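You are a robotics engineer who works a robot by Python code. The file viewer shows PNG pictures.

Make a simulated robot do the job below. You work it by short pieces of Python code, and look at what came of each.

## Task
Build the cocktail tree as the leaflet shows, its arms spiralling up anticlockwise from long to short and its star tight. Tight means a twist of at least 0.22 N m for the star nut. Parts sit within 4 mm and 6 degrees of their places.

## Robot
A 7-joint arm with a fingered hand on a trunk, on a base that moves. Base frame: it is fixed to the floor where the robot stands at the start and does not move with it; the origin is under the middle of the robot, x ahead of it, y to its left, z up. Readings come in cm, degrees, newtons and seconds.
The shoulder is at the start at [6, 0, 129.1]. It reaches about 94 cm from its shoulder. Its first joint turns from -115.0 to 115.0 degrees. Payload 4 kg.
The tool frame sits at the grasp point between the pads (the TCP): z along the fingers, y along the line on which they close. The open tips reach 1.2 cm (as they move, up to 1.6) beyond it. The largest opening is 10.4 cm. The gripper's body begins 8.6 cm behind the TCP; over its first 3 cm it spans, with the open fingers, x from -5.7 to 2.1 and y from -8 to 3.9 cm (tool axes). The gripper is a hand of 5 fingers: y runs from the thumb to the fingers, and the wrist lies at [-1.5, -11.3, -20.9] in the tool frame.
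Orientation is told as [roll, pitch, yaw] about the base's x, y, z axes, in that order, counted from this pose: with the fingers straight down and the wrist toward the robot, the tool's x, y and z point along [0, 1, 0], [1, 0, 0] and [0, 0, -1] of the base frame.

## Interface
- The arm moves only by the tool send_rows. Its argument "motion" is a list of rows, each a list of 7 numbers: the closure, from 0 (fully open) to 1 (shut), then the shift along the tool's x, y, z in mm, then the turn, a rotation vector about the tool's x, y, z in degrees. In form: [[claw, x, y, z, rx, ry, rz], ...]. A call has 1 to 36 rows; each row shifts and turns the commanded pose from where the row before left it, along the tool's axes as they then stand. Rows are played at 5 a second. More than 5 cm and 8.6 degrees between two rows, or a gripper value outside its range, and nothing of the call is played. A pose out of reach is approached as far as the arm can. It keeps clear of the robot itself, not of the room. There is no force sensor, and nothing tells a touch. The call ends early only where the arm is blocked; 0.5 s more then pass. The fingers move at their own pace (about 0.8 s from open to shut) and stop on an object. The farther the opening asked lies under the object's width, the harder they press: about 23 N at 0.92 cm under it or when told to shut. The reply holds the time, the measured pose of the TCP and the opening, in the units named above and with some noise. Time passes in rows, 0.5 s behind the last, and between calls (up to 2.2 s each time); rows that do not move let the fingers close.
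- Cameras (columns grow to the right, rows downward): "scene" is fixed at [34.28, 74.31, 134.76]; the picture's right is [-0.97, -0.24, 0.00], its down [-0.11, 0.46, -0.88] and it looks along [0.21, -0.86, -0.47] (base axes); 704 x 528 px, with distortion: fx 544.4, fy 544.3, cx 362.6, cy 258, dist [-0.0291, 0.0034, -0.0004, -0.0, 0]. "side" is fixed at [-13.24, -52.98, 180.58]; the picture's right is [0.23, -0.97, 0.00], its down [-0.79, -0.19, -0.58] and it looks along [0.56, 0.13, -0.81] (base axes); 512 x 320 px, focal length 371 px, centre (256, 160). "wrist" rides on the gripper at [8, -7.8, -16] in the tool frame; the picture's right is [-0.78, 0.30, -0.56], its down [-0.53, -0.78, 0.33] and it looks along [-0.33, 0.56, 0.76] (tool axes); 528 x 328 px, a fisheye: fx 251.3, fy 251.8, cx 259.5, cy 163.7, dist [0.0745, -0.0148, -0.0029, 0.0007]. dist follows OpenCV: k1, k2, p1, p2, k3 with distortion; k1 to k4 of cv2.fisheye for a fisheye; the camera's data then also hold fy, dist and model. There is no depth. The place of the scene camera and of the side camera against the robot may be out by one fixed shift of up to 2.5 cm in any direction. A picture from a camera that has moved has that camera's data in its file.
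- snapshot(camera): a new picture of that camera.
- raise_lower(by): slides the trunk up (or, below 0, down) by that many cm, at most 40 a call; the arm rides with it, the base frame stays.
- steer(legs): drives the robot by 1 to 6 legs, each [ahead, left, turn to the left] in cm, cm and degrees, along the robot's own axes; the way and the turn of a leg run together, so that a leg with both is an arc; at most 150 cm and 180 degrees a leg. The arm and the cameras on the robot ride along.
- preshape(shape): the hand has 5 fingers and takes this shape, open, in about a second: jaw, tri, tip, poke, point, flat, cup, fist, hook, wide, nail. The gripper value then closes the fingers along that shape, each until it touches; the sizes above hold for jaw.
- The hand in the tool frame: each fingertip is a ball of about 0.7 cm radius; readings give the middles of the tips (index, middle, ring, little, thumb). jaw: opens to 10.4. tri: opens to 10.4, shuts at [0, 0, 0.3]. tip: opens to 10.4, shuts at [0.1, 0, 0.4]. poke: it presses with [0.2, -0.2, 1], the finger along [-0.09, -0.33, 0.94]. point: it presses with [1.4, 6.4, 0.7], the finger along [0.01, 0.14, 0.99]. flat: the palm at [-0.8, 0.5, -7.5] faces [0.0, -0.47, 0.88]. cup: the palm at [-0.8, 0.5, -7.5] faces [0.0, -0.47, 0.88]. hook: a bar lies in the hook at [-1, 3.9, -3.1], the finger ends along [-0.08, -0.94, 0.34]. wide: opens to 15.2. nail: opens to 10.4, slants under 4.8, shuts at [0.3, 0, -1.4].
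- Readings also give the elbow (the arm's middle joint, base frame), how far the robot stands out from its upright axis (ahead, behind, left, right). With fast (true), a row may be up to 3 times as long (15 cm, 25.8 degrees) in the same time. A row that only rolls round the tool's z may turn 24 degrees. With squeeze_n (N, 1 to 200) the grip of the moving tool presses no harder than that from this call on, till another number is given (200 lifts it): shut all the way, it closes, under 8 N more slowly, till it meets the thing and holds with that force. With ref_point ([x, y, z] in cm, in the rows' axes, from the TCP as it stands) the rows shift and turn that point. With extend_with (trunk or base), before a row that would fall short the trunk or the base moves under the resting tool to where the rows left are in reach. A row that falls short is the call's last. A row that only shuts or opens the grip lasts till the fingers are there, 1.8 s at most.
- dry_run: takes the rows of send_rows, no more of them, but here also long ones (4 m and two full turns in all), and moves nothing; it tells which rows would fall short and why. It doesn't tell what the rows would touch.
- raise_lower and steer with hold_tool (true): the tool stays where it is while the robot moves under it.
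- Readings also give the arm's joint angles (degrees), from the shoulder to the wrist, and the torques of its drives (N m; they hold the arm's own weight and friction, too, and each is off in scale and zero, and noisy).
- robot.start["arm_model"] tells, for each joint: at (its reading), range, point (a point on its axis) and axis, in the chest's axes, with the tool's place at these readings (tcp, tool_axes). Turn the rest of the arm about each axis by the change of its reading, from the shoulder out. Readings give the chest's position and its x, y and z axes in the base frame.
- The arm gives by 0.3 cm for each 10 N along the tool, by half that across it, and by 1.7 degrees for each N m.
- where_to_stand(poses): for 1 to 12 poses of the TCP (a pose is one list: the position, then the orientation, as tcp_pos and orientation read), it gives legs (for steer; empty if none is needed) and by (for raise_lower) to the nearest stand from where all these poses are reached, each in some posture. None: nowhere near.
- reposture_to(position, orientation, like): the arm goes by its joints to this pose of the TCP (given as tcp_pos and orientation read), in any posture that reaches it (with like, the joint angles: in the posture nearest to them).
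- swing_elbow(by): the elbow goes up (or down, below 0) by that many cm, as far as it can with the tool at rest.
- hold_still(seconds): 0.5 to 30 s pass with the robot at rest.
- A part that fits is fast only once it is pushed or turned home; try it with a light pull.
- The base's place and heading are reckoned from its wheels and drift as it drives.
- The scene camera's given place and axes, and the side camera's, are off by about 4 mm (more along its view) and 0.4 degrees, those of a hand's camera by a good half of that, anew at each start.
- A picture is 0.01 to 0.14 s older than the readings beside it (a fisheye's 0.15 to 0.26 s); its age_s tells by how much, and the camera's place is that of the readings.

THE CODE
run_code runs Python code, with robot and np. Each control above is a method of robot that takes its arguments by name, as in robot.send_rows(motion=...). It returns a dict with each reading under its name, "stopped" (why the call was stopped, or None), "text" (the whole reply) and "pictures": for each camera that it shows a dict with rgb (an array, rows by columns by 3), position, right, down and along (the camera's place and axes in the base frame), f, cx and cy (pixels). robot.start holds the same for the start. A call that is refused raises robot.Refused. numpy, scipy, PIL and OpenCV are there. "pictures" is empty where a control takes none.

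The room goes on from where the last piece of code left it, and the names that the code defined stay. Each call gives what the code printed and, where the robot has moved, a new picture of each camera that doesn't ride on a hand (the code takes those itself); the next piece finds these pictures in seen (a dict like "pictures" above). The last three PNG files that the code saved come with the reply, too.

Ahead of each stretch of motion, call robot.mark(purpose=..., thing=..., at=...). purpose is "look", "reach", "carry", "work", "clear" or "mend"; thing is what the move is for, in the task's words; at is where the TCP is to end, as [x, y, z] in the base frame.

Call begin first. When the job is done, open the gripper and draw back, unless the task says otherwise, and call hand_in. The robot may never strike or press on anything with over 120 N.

Request:
begin()

```text
The code runs in /workdir/runs/start0.
time: 0.0
tcp_pos: [1.62, -41.4, 109.18]
orientation: [0.1, 0.0, 0.0]
finger_gap: 10.38
shape: jaw
fingertips: [[0.57, 5.82, 0.29], [-1.11, 5.89, 0.41], [-2.75, 5.91, -0.02], [-4.21, 5.63, -1.86], [-0.03, -5.9, 0.1]]
joint angles: [89.7, 42.5, -27.4, 98.8, 55.1, 73.1, -145.2]
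joint torques: [-1.81, -21.7, -1.2, -3.45, 0.57, 0.75, 0.19]
elbow: [5.79, -23.42, 154.81]
trunk travel left (down, up): [-87.1, 11.9]
robot x, y, heading: [-0.1, -0.0, -0.1]
stands out: [27.6, 27.6, 27.6, 48.2]
chest position: [0.0, -0.14, 129.03]
chest axes: [[1.0, 0.0, 0.0003], [0.0, 1.0, 0.001], [-0.0003, -0.001, 1.0]]
at 0 s; pictures: scene, side
```

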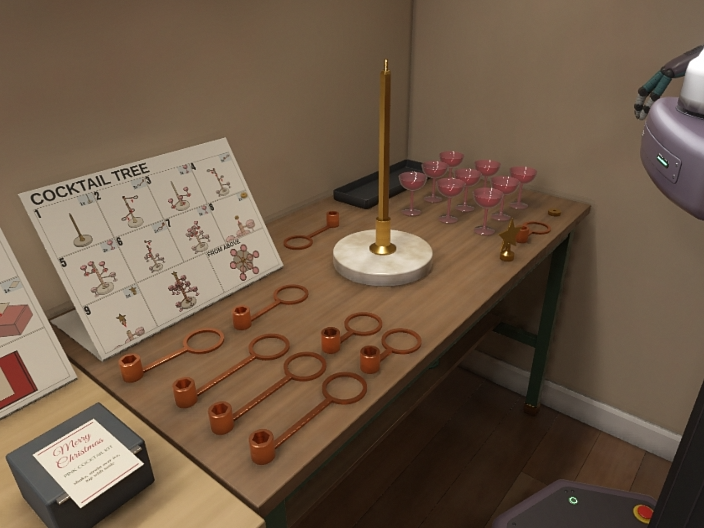

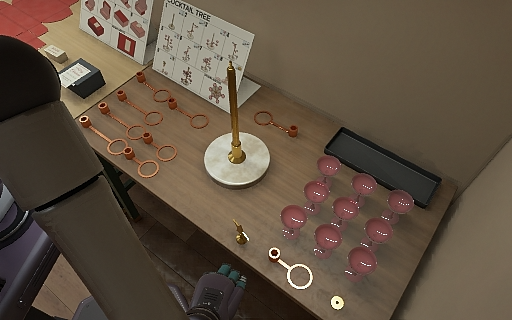

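```python
import pprint, cv2
from PIL import Image
s=robot.start
for k,v in s.items():
    if k not in('pictures',): print(k, v)
for k,v in s['pictures'].items():
    print(k,{a:b for a,b in v.items() if a!='rgb'})
def up(rgb,box,sc,name):
    im=Image.fromarray(rgb).crop(box); im=im.resize((int(im.width*sc),int(im.height*sc)),Image.LANCZOS); im.save(name)
up(s['pictures']['scene']['rgb'],(10,130,300,370),5,'a.png')
up(s['pictures']['side']['rgb'],(60,0,470,320),3.5,'b.png')
w=robot.snapshot(camera='wrist'); 
print({a:b for a,b in w['pictures']['wrist'].items() if a!='rgb'})
up(w['pictures']['wrist']['rgb'],(0,0,528,328),2,'c.png')
```

```text
stopped None
text time: 0.0
tcp_pos: [1.62, -41.4, 109.18]
orientation: [0.1, 0.0, 0.0]
finger_gap: 10.38
shape: jaw
fingertips: [[0.57, 5.82, 0.29], [-1.11, 5.89, 0.41], [-2.75, 5.91, -0.02], [-4.21, 5.63, -1.86], [-0.03, -5.9, 0.1]]
joint angles: [89.7, 42.5, -27.4, 98.8, 55.1, 73.1, -145.2]
joint torques: [-1.81, -21.7, -1.2, -3.45, 0.57, 0.75, 0.19]
elbow: [5.79, -23.42, 154.81]
trunk travel left (down, up): [-87.1, 11.9]
robot x, y, heading: [-0.1, -0.0, -0.1]
stands out: [27.6, 27.6, 27.6, 48.2]
chest position: [0.0, -0.14, 129.03]
chest axes: [[1.0, 0.0, 0.0003], [0.0, 1.0, 0.001], [-0.0003, -0.001, 1.0]]
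time 0.0
tcp_pos [1.62, -41.4, 109.18]
orientation [0.1, 0.0, 0.0]
finger_gap 10.38
shape jaw
fingertips [[0.57, 5.82, 0.29], [-1.11, 5.89, 0.41], [-2.75, 5.91, -0.02], [-4.21, 5.63, -1.86], [-0.03, -5.9, 0.1]]
joint angles [89.7, 42.5, -27.4, 98.8, 55.1, 73.1, -145.2]
joint torques [-1.81, -21.7, -1.2, -3.45, 0.57, 0.75, 0.19]
elbow [5.79, -23.42, 154.81]
trunk travel left (down, up) [-87.1, 11.9]
robot x, y, heading [-0.1, -0.0, -0.1]
stands out [27.6, 27.6, 27.6, 48.2]
chest position [0.0, -0.14, 129.03]
chest axes [[1.0, 0.0, 0.0003], [0.0, 1.0, 0.001], [-0.0003, -0.001, 1.0]]
arm_model {'at': [89.67, 42.51, -27.44, 98.82, 55.07, 73.07, -145.24], 'range': [[-112.0, 112.0], [-18.0, 155.0], [-147.0, 147.0], [2.0, 152.0], [-164.0, 164.0], [-115.0, 115.0], [-172.0, 172.0]], 'point': [[6.03, 0.12, -9.99], [6.03, 0.13, 0.01], [6.08, -6.96, 7.76], [6.18, -23.49, 25.83], [1.11, -29.61, 17.94], [-9.65, -42.61, 1.16], [-5.44, -42.62, -4.43]], 'axis': [[-0.0003, -0.001, -1.0], [1.0, 0.0058, -0.0003], [0.0041, -0.6749, 0.7379], [0.8894, -0.3349, -0.3113], [-0.4524, -0.5462, -0.705], [0.4551, -0.8212, 0.3442], [0.602, -0.0011, -0.7985]], 'slides': [False, False, False, False, False, False, False], 'tcp': [1.7, -41.14, -19.76], 'tool_axes': [[0.0002, 1.0, -0.0012], [1.0, -0.0002, 0.0002], [0.0002, -0.0012, -1.0]]}
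scene {'position': array([ 34.28,  74.31, 134.76]), 'right': array([-0.9701, -0.2426,  0.    ]), 'down': array([-0.1143,  0.4569, -0.8821]), 'along': array([ 0.214 , -0.8558, -0.471 ]), 'f': 544.4, 'cx': 362.6, 'cy': 258.0, 'fy': 544.3, 'dist': array([-0.0291,  0.0034, -0.0004, -0.    ,  0.    ]), 'model': 'radial', 'age_s': 0.035}
wrist {'position': array([ -6.14, -33.14, 125.21]), 'right': array([ 0.2952, -0.7753,  0.5584]), 'down': array([-0.7761, -0.5354, -0.3332]), 'along': array([ 0.5573, -0.335 , -0.7598]), 'f': 251.3, 'cx': 259.5, 'cy': 163.7, 'fy': 251.8, 'dist': array([ 0.0745, -0.0148, -0.0029,  0.0007]), 'model': 'fisheye', 'age_s': 0.244}
side {'position': array([-13.24, -52.98, 180.58]), 'right': array([ 0.2273, -0.9738,  0.    ]), 'down': array([-0.7937, -0.1853, -0.5794]), 'along': array([ 0.5642,  0.1317, -0.815 ]), 'f': 370.8, 'cx': 256.0, 'cy': 160.0, 'age_s': 0.043}
{'position': array([ -6.14, -33.14, 125.21]), 'right': array([ 0.2952, -0.7753,  0.5584]), 'down': array([-0.7761, -0.5354, -0.3332]), 'along': array([ 0.5573, -0.335 , -0.7598]), 'f': 251.3, 'cx': 259.5, 'cy': 163.7, 'fy': 251.8, 'dist': array([ 0.0745, -0.0148, -0.0029,  0.0007]), 'model': 'fisheye', 'age_s': 0.244}
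at 0 s; pictures: a.png, b.png, c.png
```

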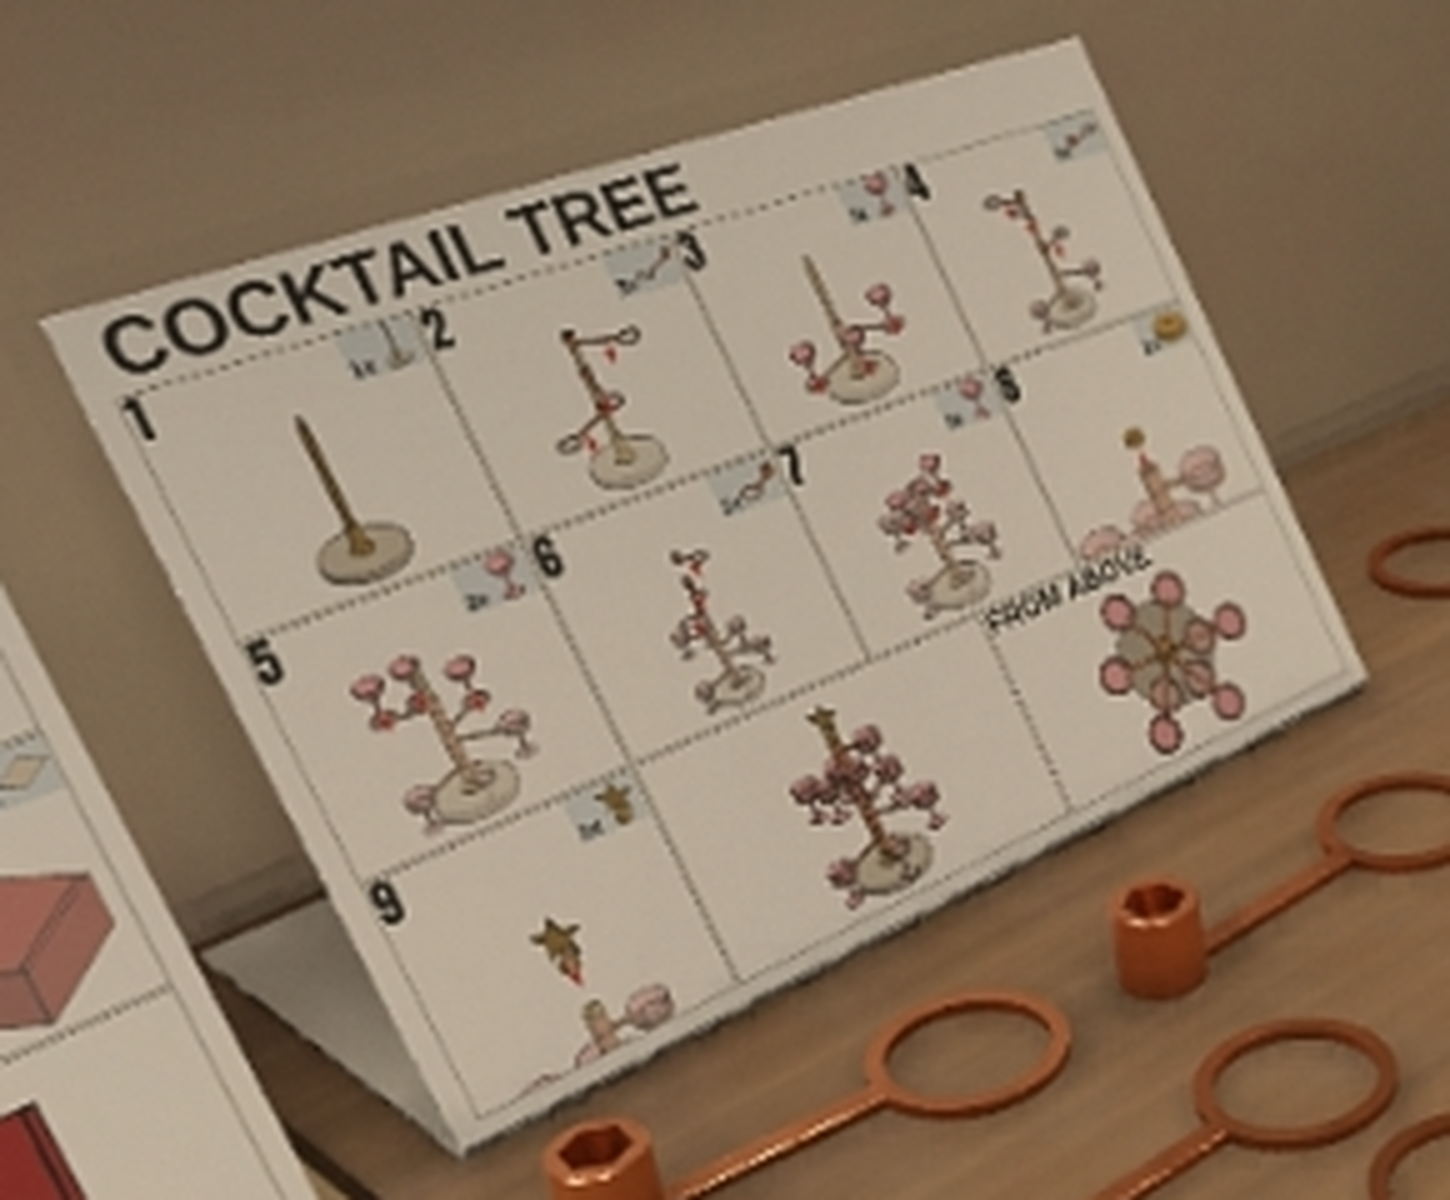

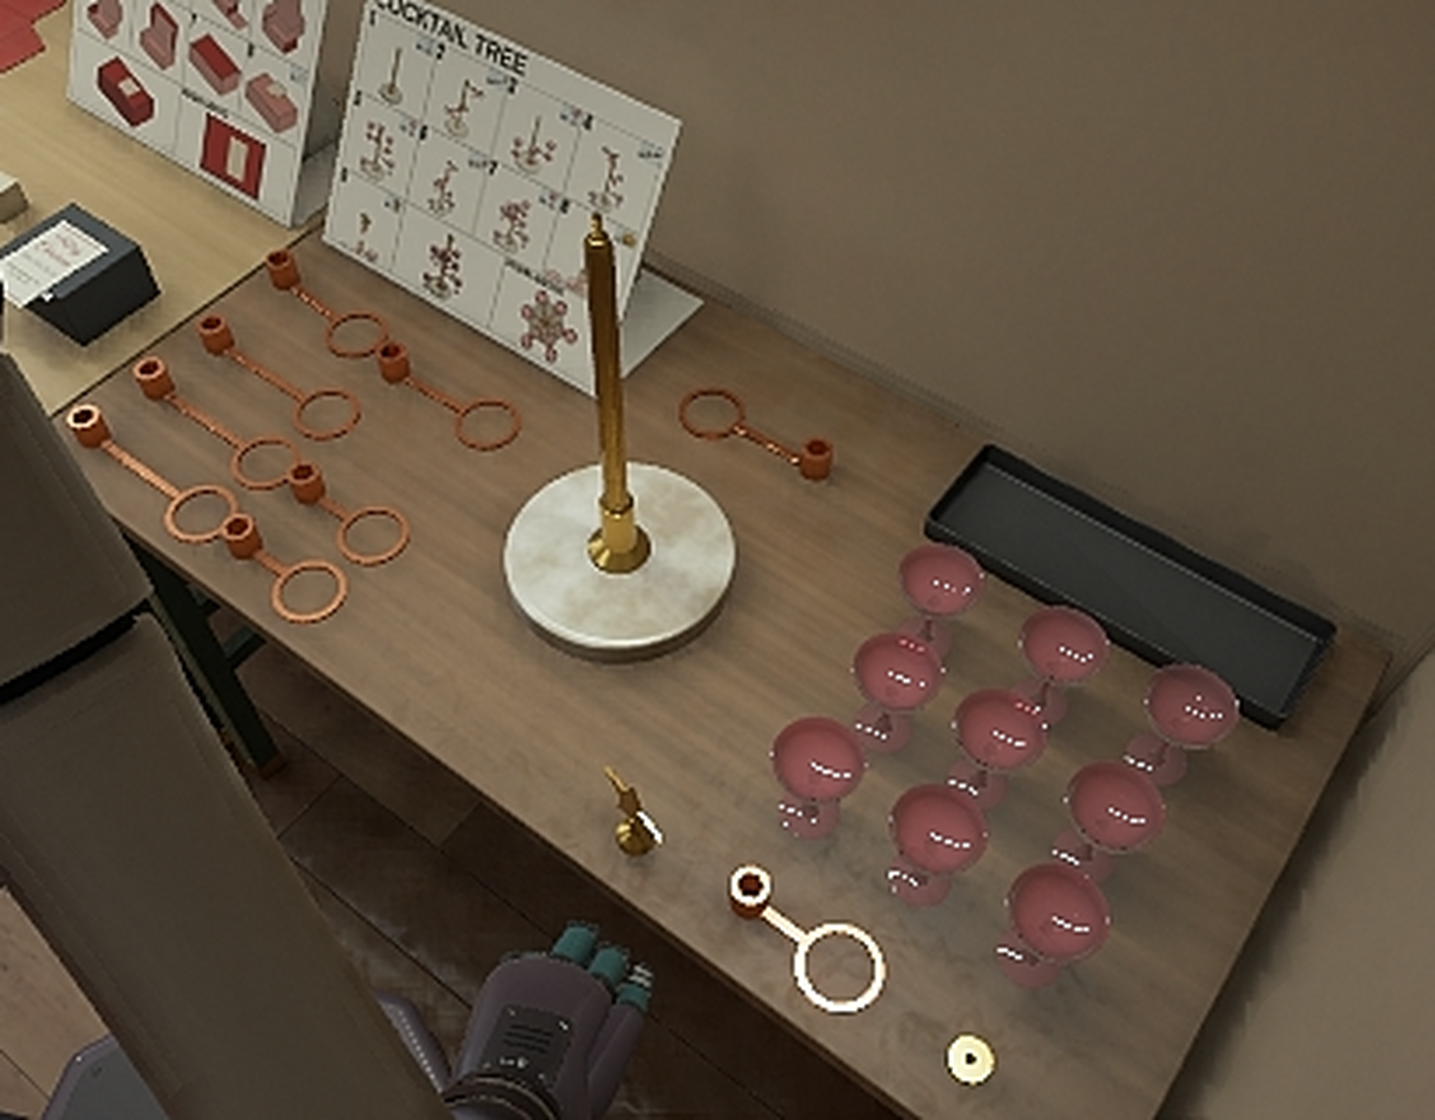

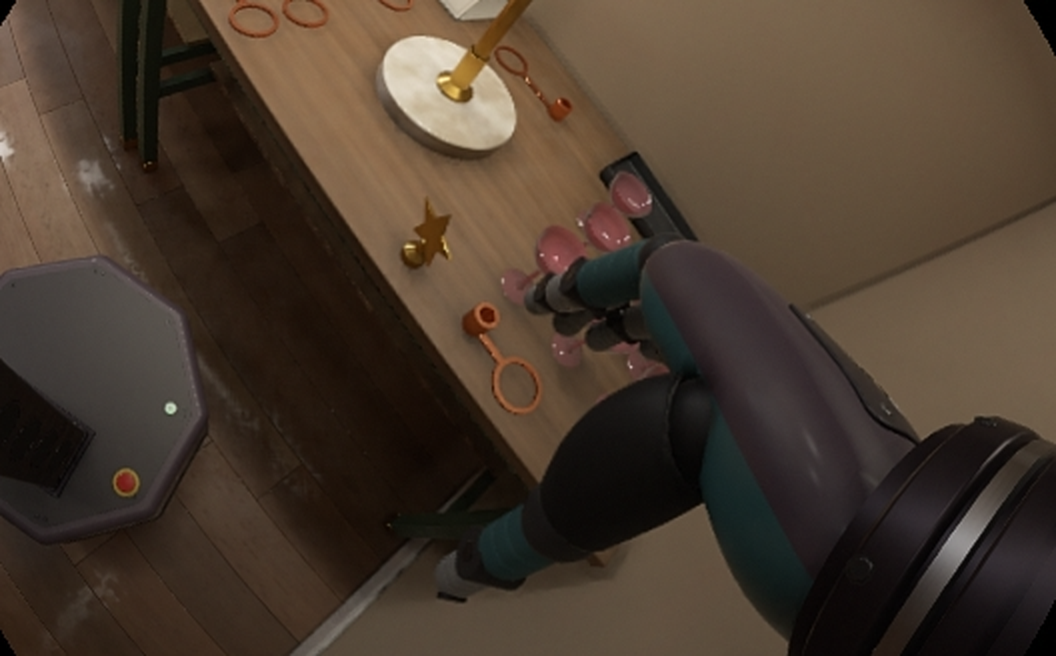

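```python
def snap(cam,n=1):
    acc=None
    for i in range(n):
        r=robot.snapshot(camera=cam); p=r['pictures'][cam]
        acc=p['rgb'].astype(np.float32) if acc is None else acc+p['rgb']
    p=dict(p); p['rgb']=np.clip(acc/n+.5,0,255).astype(np.uint8); p['avg']=acc/n; p['r']={k:v for k,v in r.items() if k!='pictures'}
    return p
S0=snap('scene',16); D0=snap('side',16); W0=snap('wrist',8)
print(S0['r']['time'], W0['r']['time'])
src=np.float32([[10+40/5,130+320/5],[10+1080/5,130+37/5],[10+1368/5,130+682/5],[10+465/5,130+1158/5]])-0.5
dst=np.float32([[0,0],[1600,0],[1600,1200],[0,1200]])
H=cv2.getPerspectiveTransform(src,dst)
im=cv2.warpPerspective(S0['avg'],H,(1600,1200),flags=cv2.INTER_LANCZOS4)
im=im+1.0*(im-cv2.GaussianBlur(im,(0,0),7))
Image.fromarray(np.clip(im*1.3,0,255).astype(np.uint8)).save('a.png')
up(S0['rgb'],(320,40,610,300),5,'b.png')
up(S0['rgb'],(100,260,440,480),4.5,'c.png')
```

```text
Traceback (most recent call last):
  File "code2", line 9, in <module>
    print(S0['r']['time'], W0['r']['time'])
          ~~~~~~~^^^^^^^^
KeyError: 'time'
at 0 s; pictures: none, as the robot has not moved
```

```python
print(S0['r'])
src=np.float32([[10+40/5,130+320/5],[10+1080/5,130+37/5],[10+1368/5,130+682/5],[10+465/5,130+1158/5]])-0.5
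dst=np.float32([[0,0],[1600,0],[1600,1200],[0,1200]])
H=cv2.getPerspectiveTransform(src,dst)
im=cv2.warpPerspective(S0['avg'],H,(1600,1200),flags=cv2.INTER_LANCZOS4)
im=im+1.0*(im-cv2.GaussianBlur(im,(0,0),7))
Image.fromarray(np.clip(im*1.3,0,255).astype(np.uint8)).save('a.png')
up(S0['rgb'],(320,40,610,300),5,'b.png')
up(S0['rgb'],(100,260,440,480),4.5,'c.png')
```

```text
{'stopped': None, 'text': 'taken', 'taken': ''}
at 0 s; pictures: a.png, b.png, c.png
```

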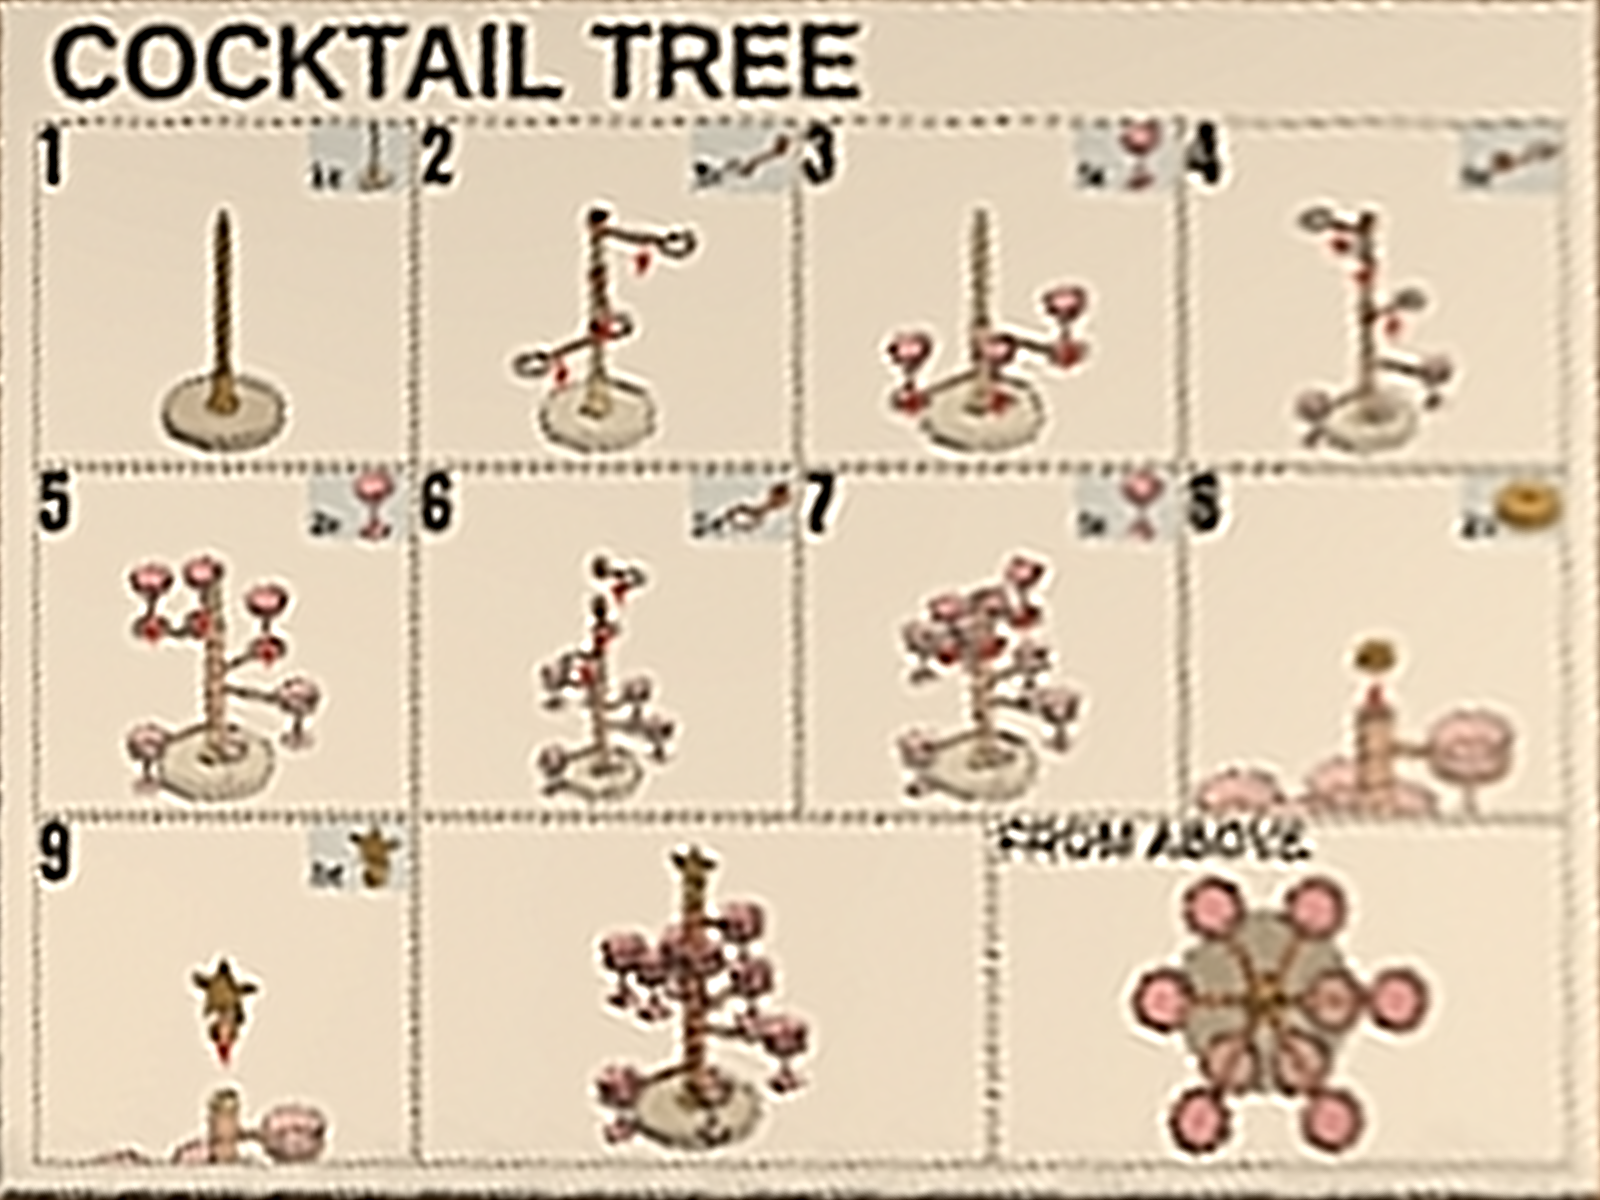

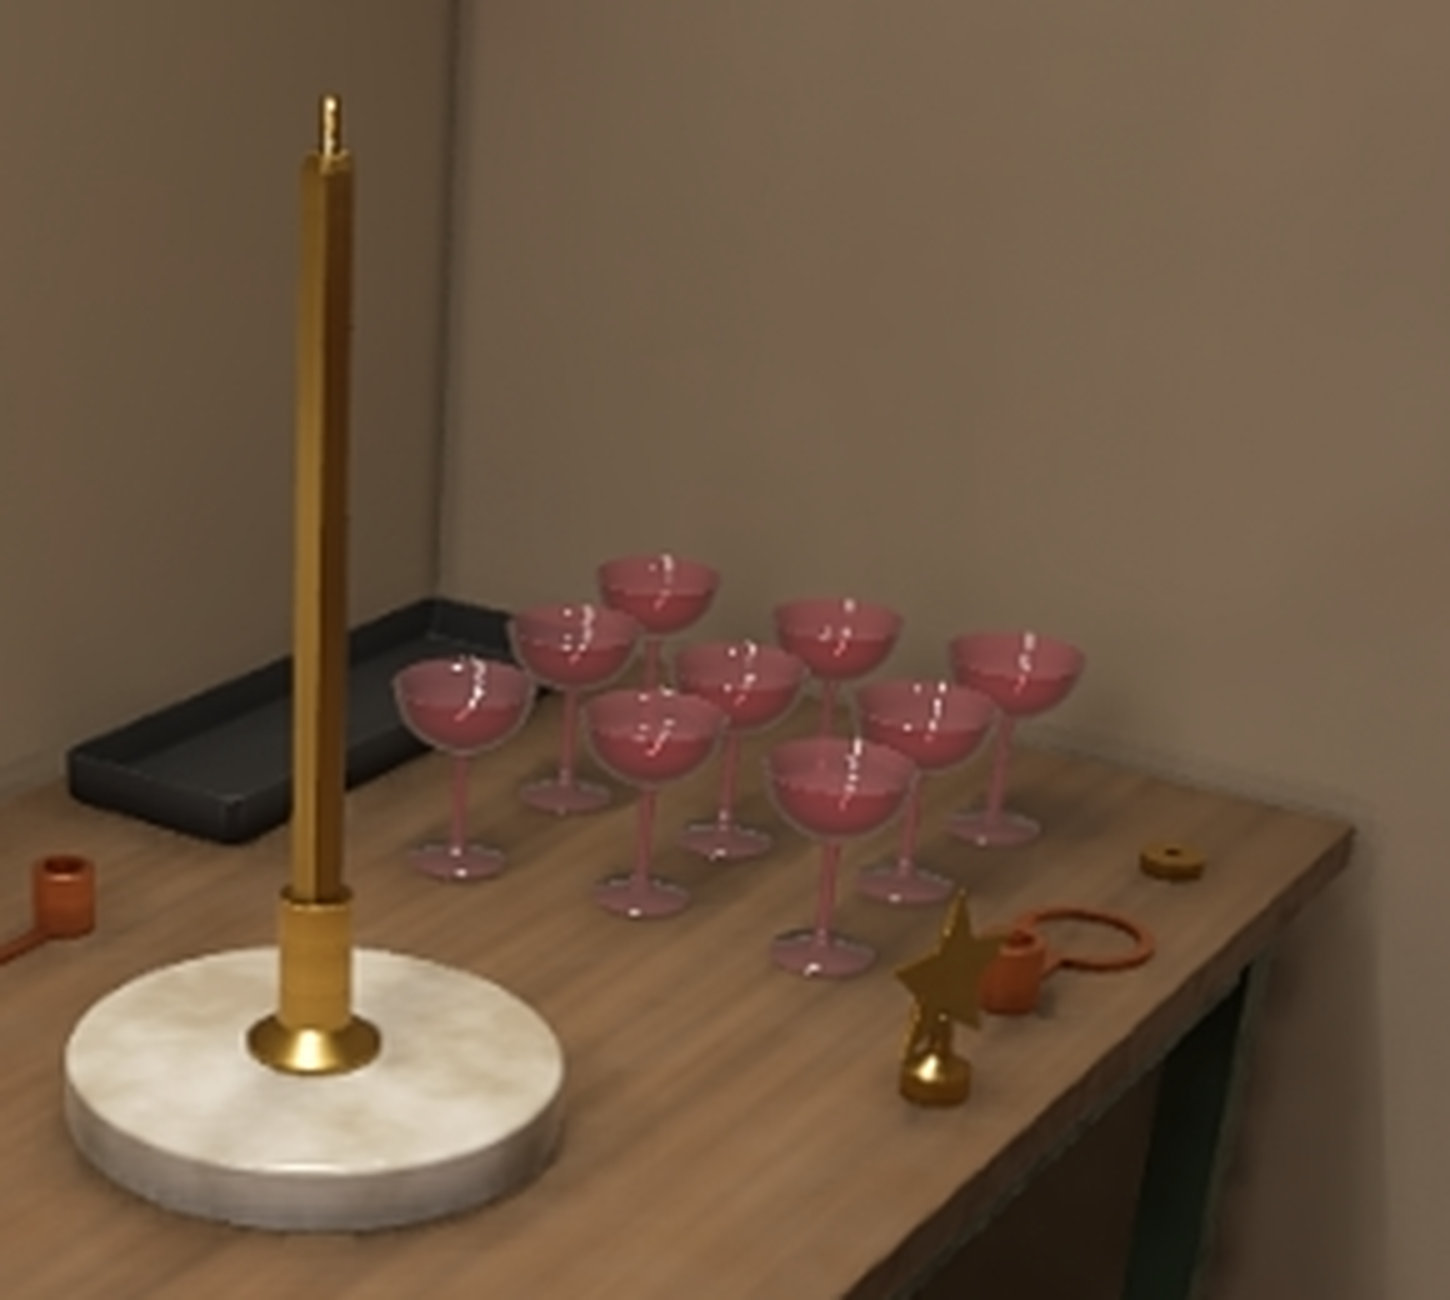

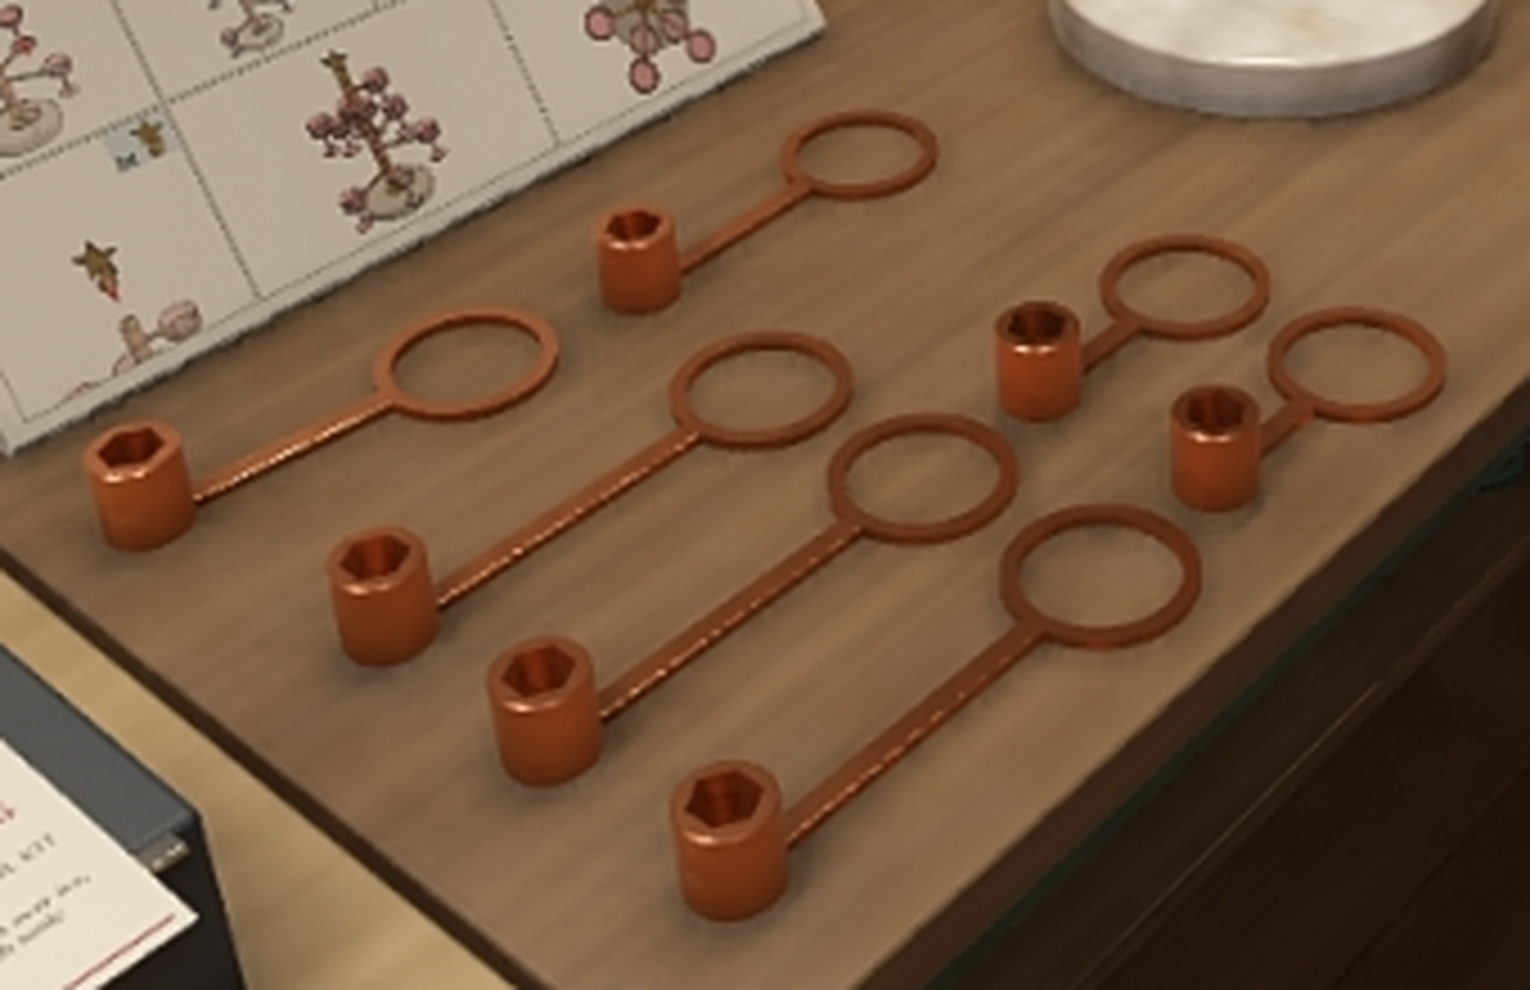

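```python
from scipy.spatial.transform import Rotation as Rot
from scipy.optimize import least_squares
from PIL import ImageDraw
def camR(c): 
    M=np.array([c['right'],c['down'],c['along']],float); U,_,Vt=np.linalg.svd(M); return U@Vt
def proj(c,P):
    P=np.atleast_2d(np.array(P,float)); q=(P-c['position'])@camR(c).T
    m=c.get('model'); fy=c.get('fy',c['f'])
    if m=='fisheye':
        r=np.hypot(q[:,0],q[:,1]); th=np.arctan2(r,q[:,2]); k=c['dist']
        td=th*(1+k[0]*th**2+k[1]*th**4+k[2]*th**6+k[3]*th**8); x=q[:,0]/np.maximum(r,1e-9)*td; y=q[:,1]/np.maximum(r,1e-9)*td
    else:
        x=q[:,0]/q[:,2]; y=q[:,1]/q[:,2]
        if m=='radial':
            k1,k2,p1,p2,k3=c['dist']; r2=x*x+y*y; d=1+k1*r2+k2*r2**2+k3*r2**3
            x,y=x*d+2*p1*x*y+p2*(r2+2*x*x), y*d+p1*(r2+2*y*y)+2*p2*x*y
    return np.stack([c['f']*x+c['cx'],fy*y+c['cy']],1)
def ray(c,uv):
    uv=np.atleast_2d(np.array(uv,float)); fy=c.get('fy',c['f']); x=(uv[:,0]-c['cx'])/c['f']; y=(uv[:,1]-c['cy'])/fy; m=c.get('model')
    if m=='fisheye':
        td=np.hypot(x,y); th=td.copy(); k=c['dist']
        for i in range(30): th=td/(1+k[0]*th**2+k[1]*th**4+k[2]*th**6+k[3]*th**8)
        q=np.stack([x/np.maximum(td,1e-9)*np.sin(th),y/np.maximum(td,1e-9)*np.sin(th),np.cos(th)],1)
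    else:
        if m=='radial':
            k1,k2,p1,p2,k3=c['dist']; x0,y0=x.copy(),y.copy()
            for i in range(20):
                r2=x*x+y*y; d=1+k1*r2+k2*r2**2+k3*r2**3
                x,y=(x0-2*p1*x*y-p2*(r2+2*x*x))/d,(y0-p1*(r2+2*y*y)-2*p2*x*y)/d
        q=np.stack([x,y,np.ones_like(x)],1); q/=np.linalg.norm(q,axis=1)[:,None]
    return q@camR(c)
def onz(c,uv,z):
    d=ray(c,uv); t=(z-c['position'][2])/d[:,2]; return (c['position']+d*t[:,None]).squeeze()
def tri(*obs):
    A=np.zeros((3,3)); b=np.zeros(3)
    for c,uv in obs:
        d=ray(c,uv)[0]; M=np.eye(3)-np.outer(d,d); A+=M; b+=M@c['position']
    P=np.linalg.solve(A,b); return P,[np.round(proj(c,P)[0]-uv,1) for c,uv in obs]
np.set_printoptions(precision=2,suppress=True,linewidth=160)
# pixel coords: continuous, centre of top-left pixel = (0,0)
def zoom(c,box,sc,name=None,pts=None,grid=10,gain=1.0,lines=None):
    src=c['avg'] if 'avg' in c else c['rgb'].astype(np.float32)
    x0,y0,x1,y1=[int(round(b)) for b in box]
    M=np.float32([[sc,0,(-x0+.5)*sc-.5],[0,sc,(-y0+.5)*sc-.5]])
    im=cv2.warpAffine(src,M,(int((x1-x0)*sc),int((y1-y0)*sc)),flags=cv2.INTER_CUBIC)
    im=Image.fromarray(np.clip(im*gain,0,255).astype(np.uint8)); d=ImageDraw.Draw(im)
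    T=lambda p:((p[0]-x0+.5)*sc-.5,(p[1]-y0+.5)*sc-.5)
    if grid:
        for x in range((x0//grid+1)*grid,x1,grid):
            X=T((x,0))[0]; d.line([(X,0),(X,8)],fill='yellow'); d.text((X+2,8),str(x),fill='yellow')
        for y in range((y0//grid+1)*grid,y1,grid):
            Y=T((0,y))[1]; d.line([(0,Y),(8,Y)],fill='yellow'); d.text((10,Y-5),str(y),fill='yellow')
    if pts is not None:
        for p in np.atleast_2d(pts):
            X,Y=T(p); d.ellipse([X-1,Y-1,X+1,Y+1],fill='cyan')
    if lines is not None:
        for L in lines: d.line([T(p) for p in L],fill='cyan')
    if name: im.save(name)
    return im
def px(box,sc,X,Y): return np.array([box[0]+(X+.5)/sc-.5,box[1]+(Y+.5)/sc-.5])
def sheet(ims,name,cols=None):
    cols=cols or len(ims); w=max(i.width for i in ims); h=max(i.height for i in ims); rows=-(-len(ims)//cols)
    o=Image.new('RGB',(w*cols,h*rows))
    for k,i in enumerate(ims): o.paste(i,((k%cols)*w,(k//cols)*h))
    o.save(name)
zoom(D0,(70,55,250,200),8,'a.png')
zoom(D0,(220,140,430,320),7,'b.png')
zoom(W0,(100,0,340,220),6,'c.png')
```

```text
at 0 s; pictures: a.png, b.png, c.png
```

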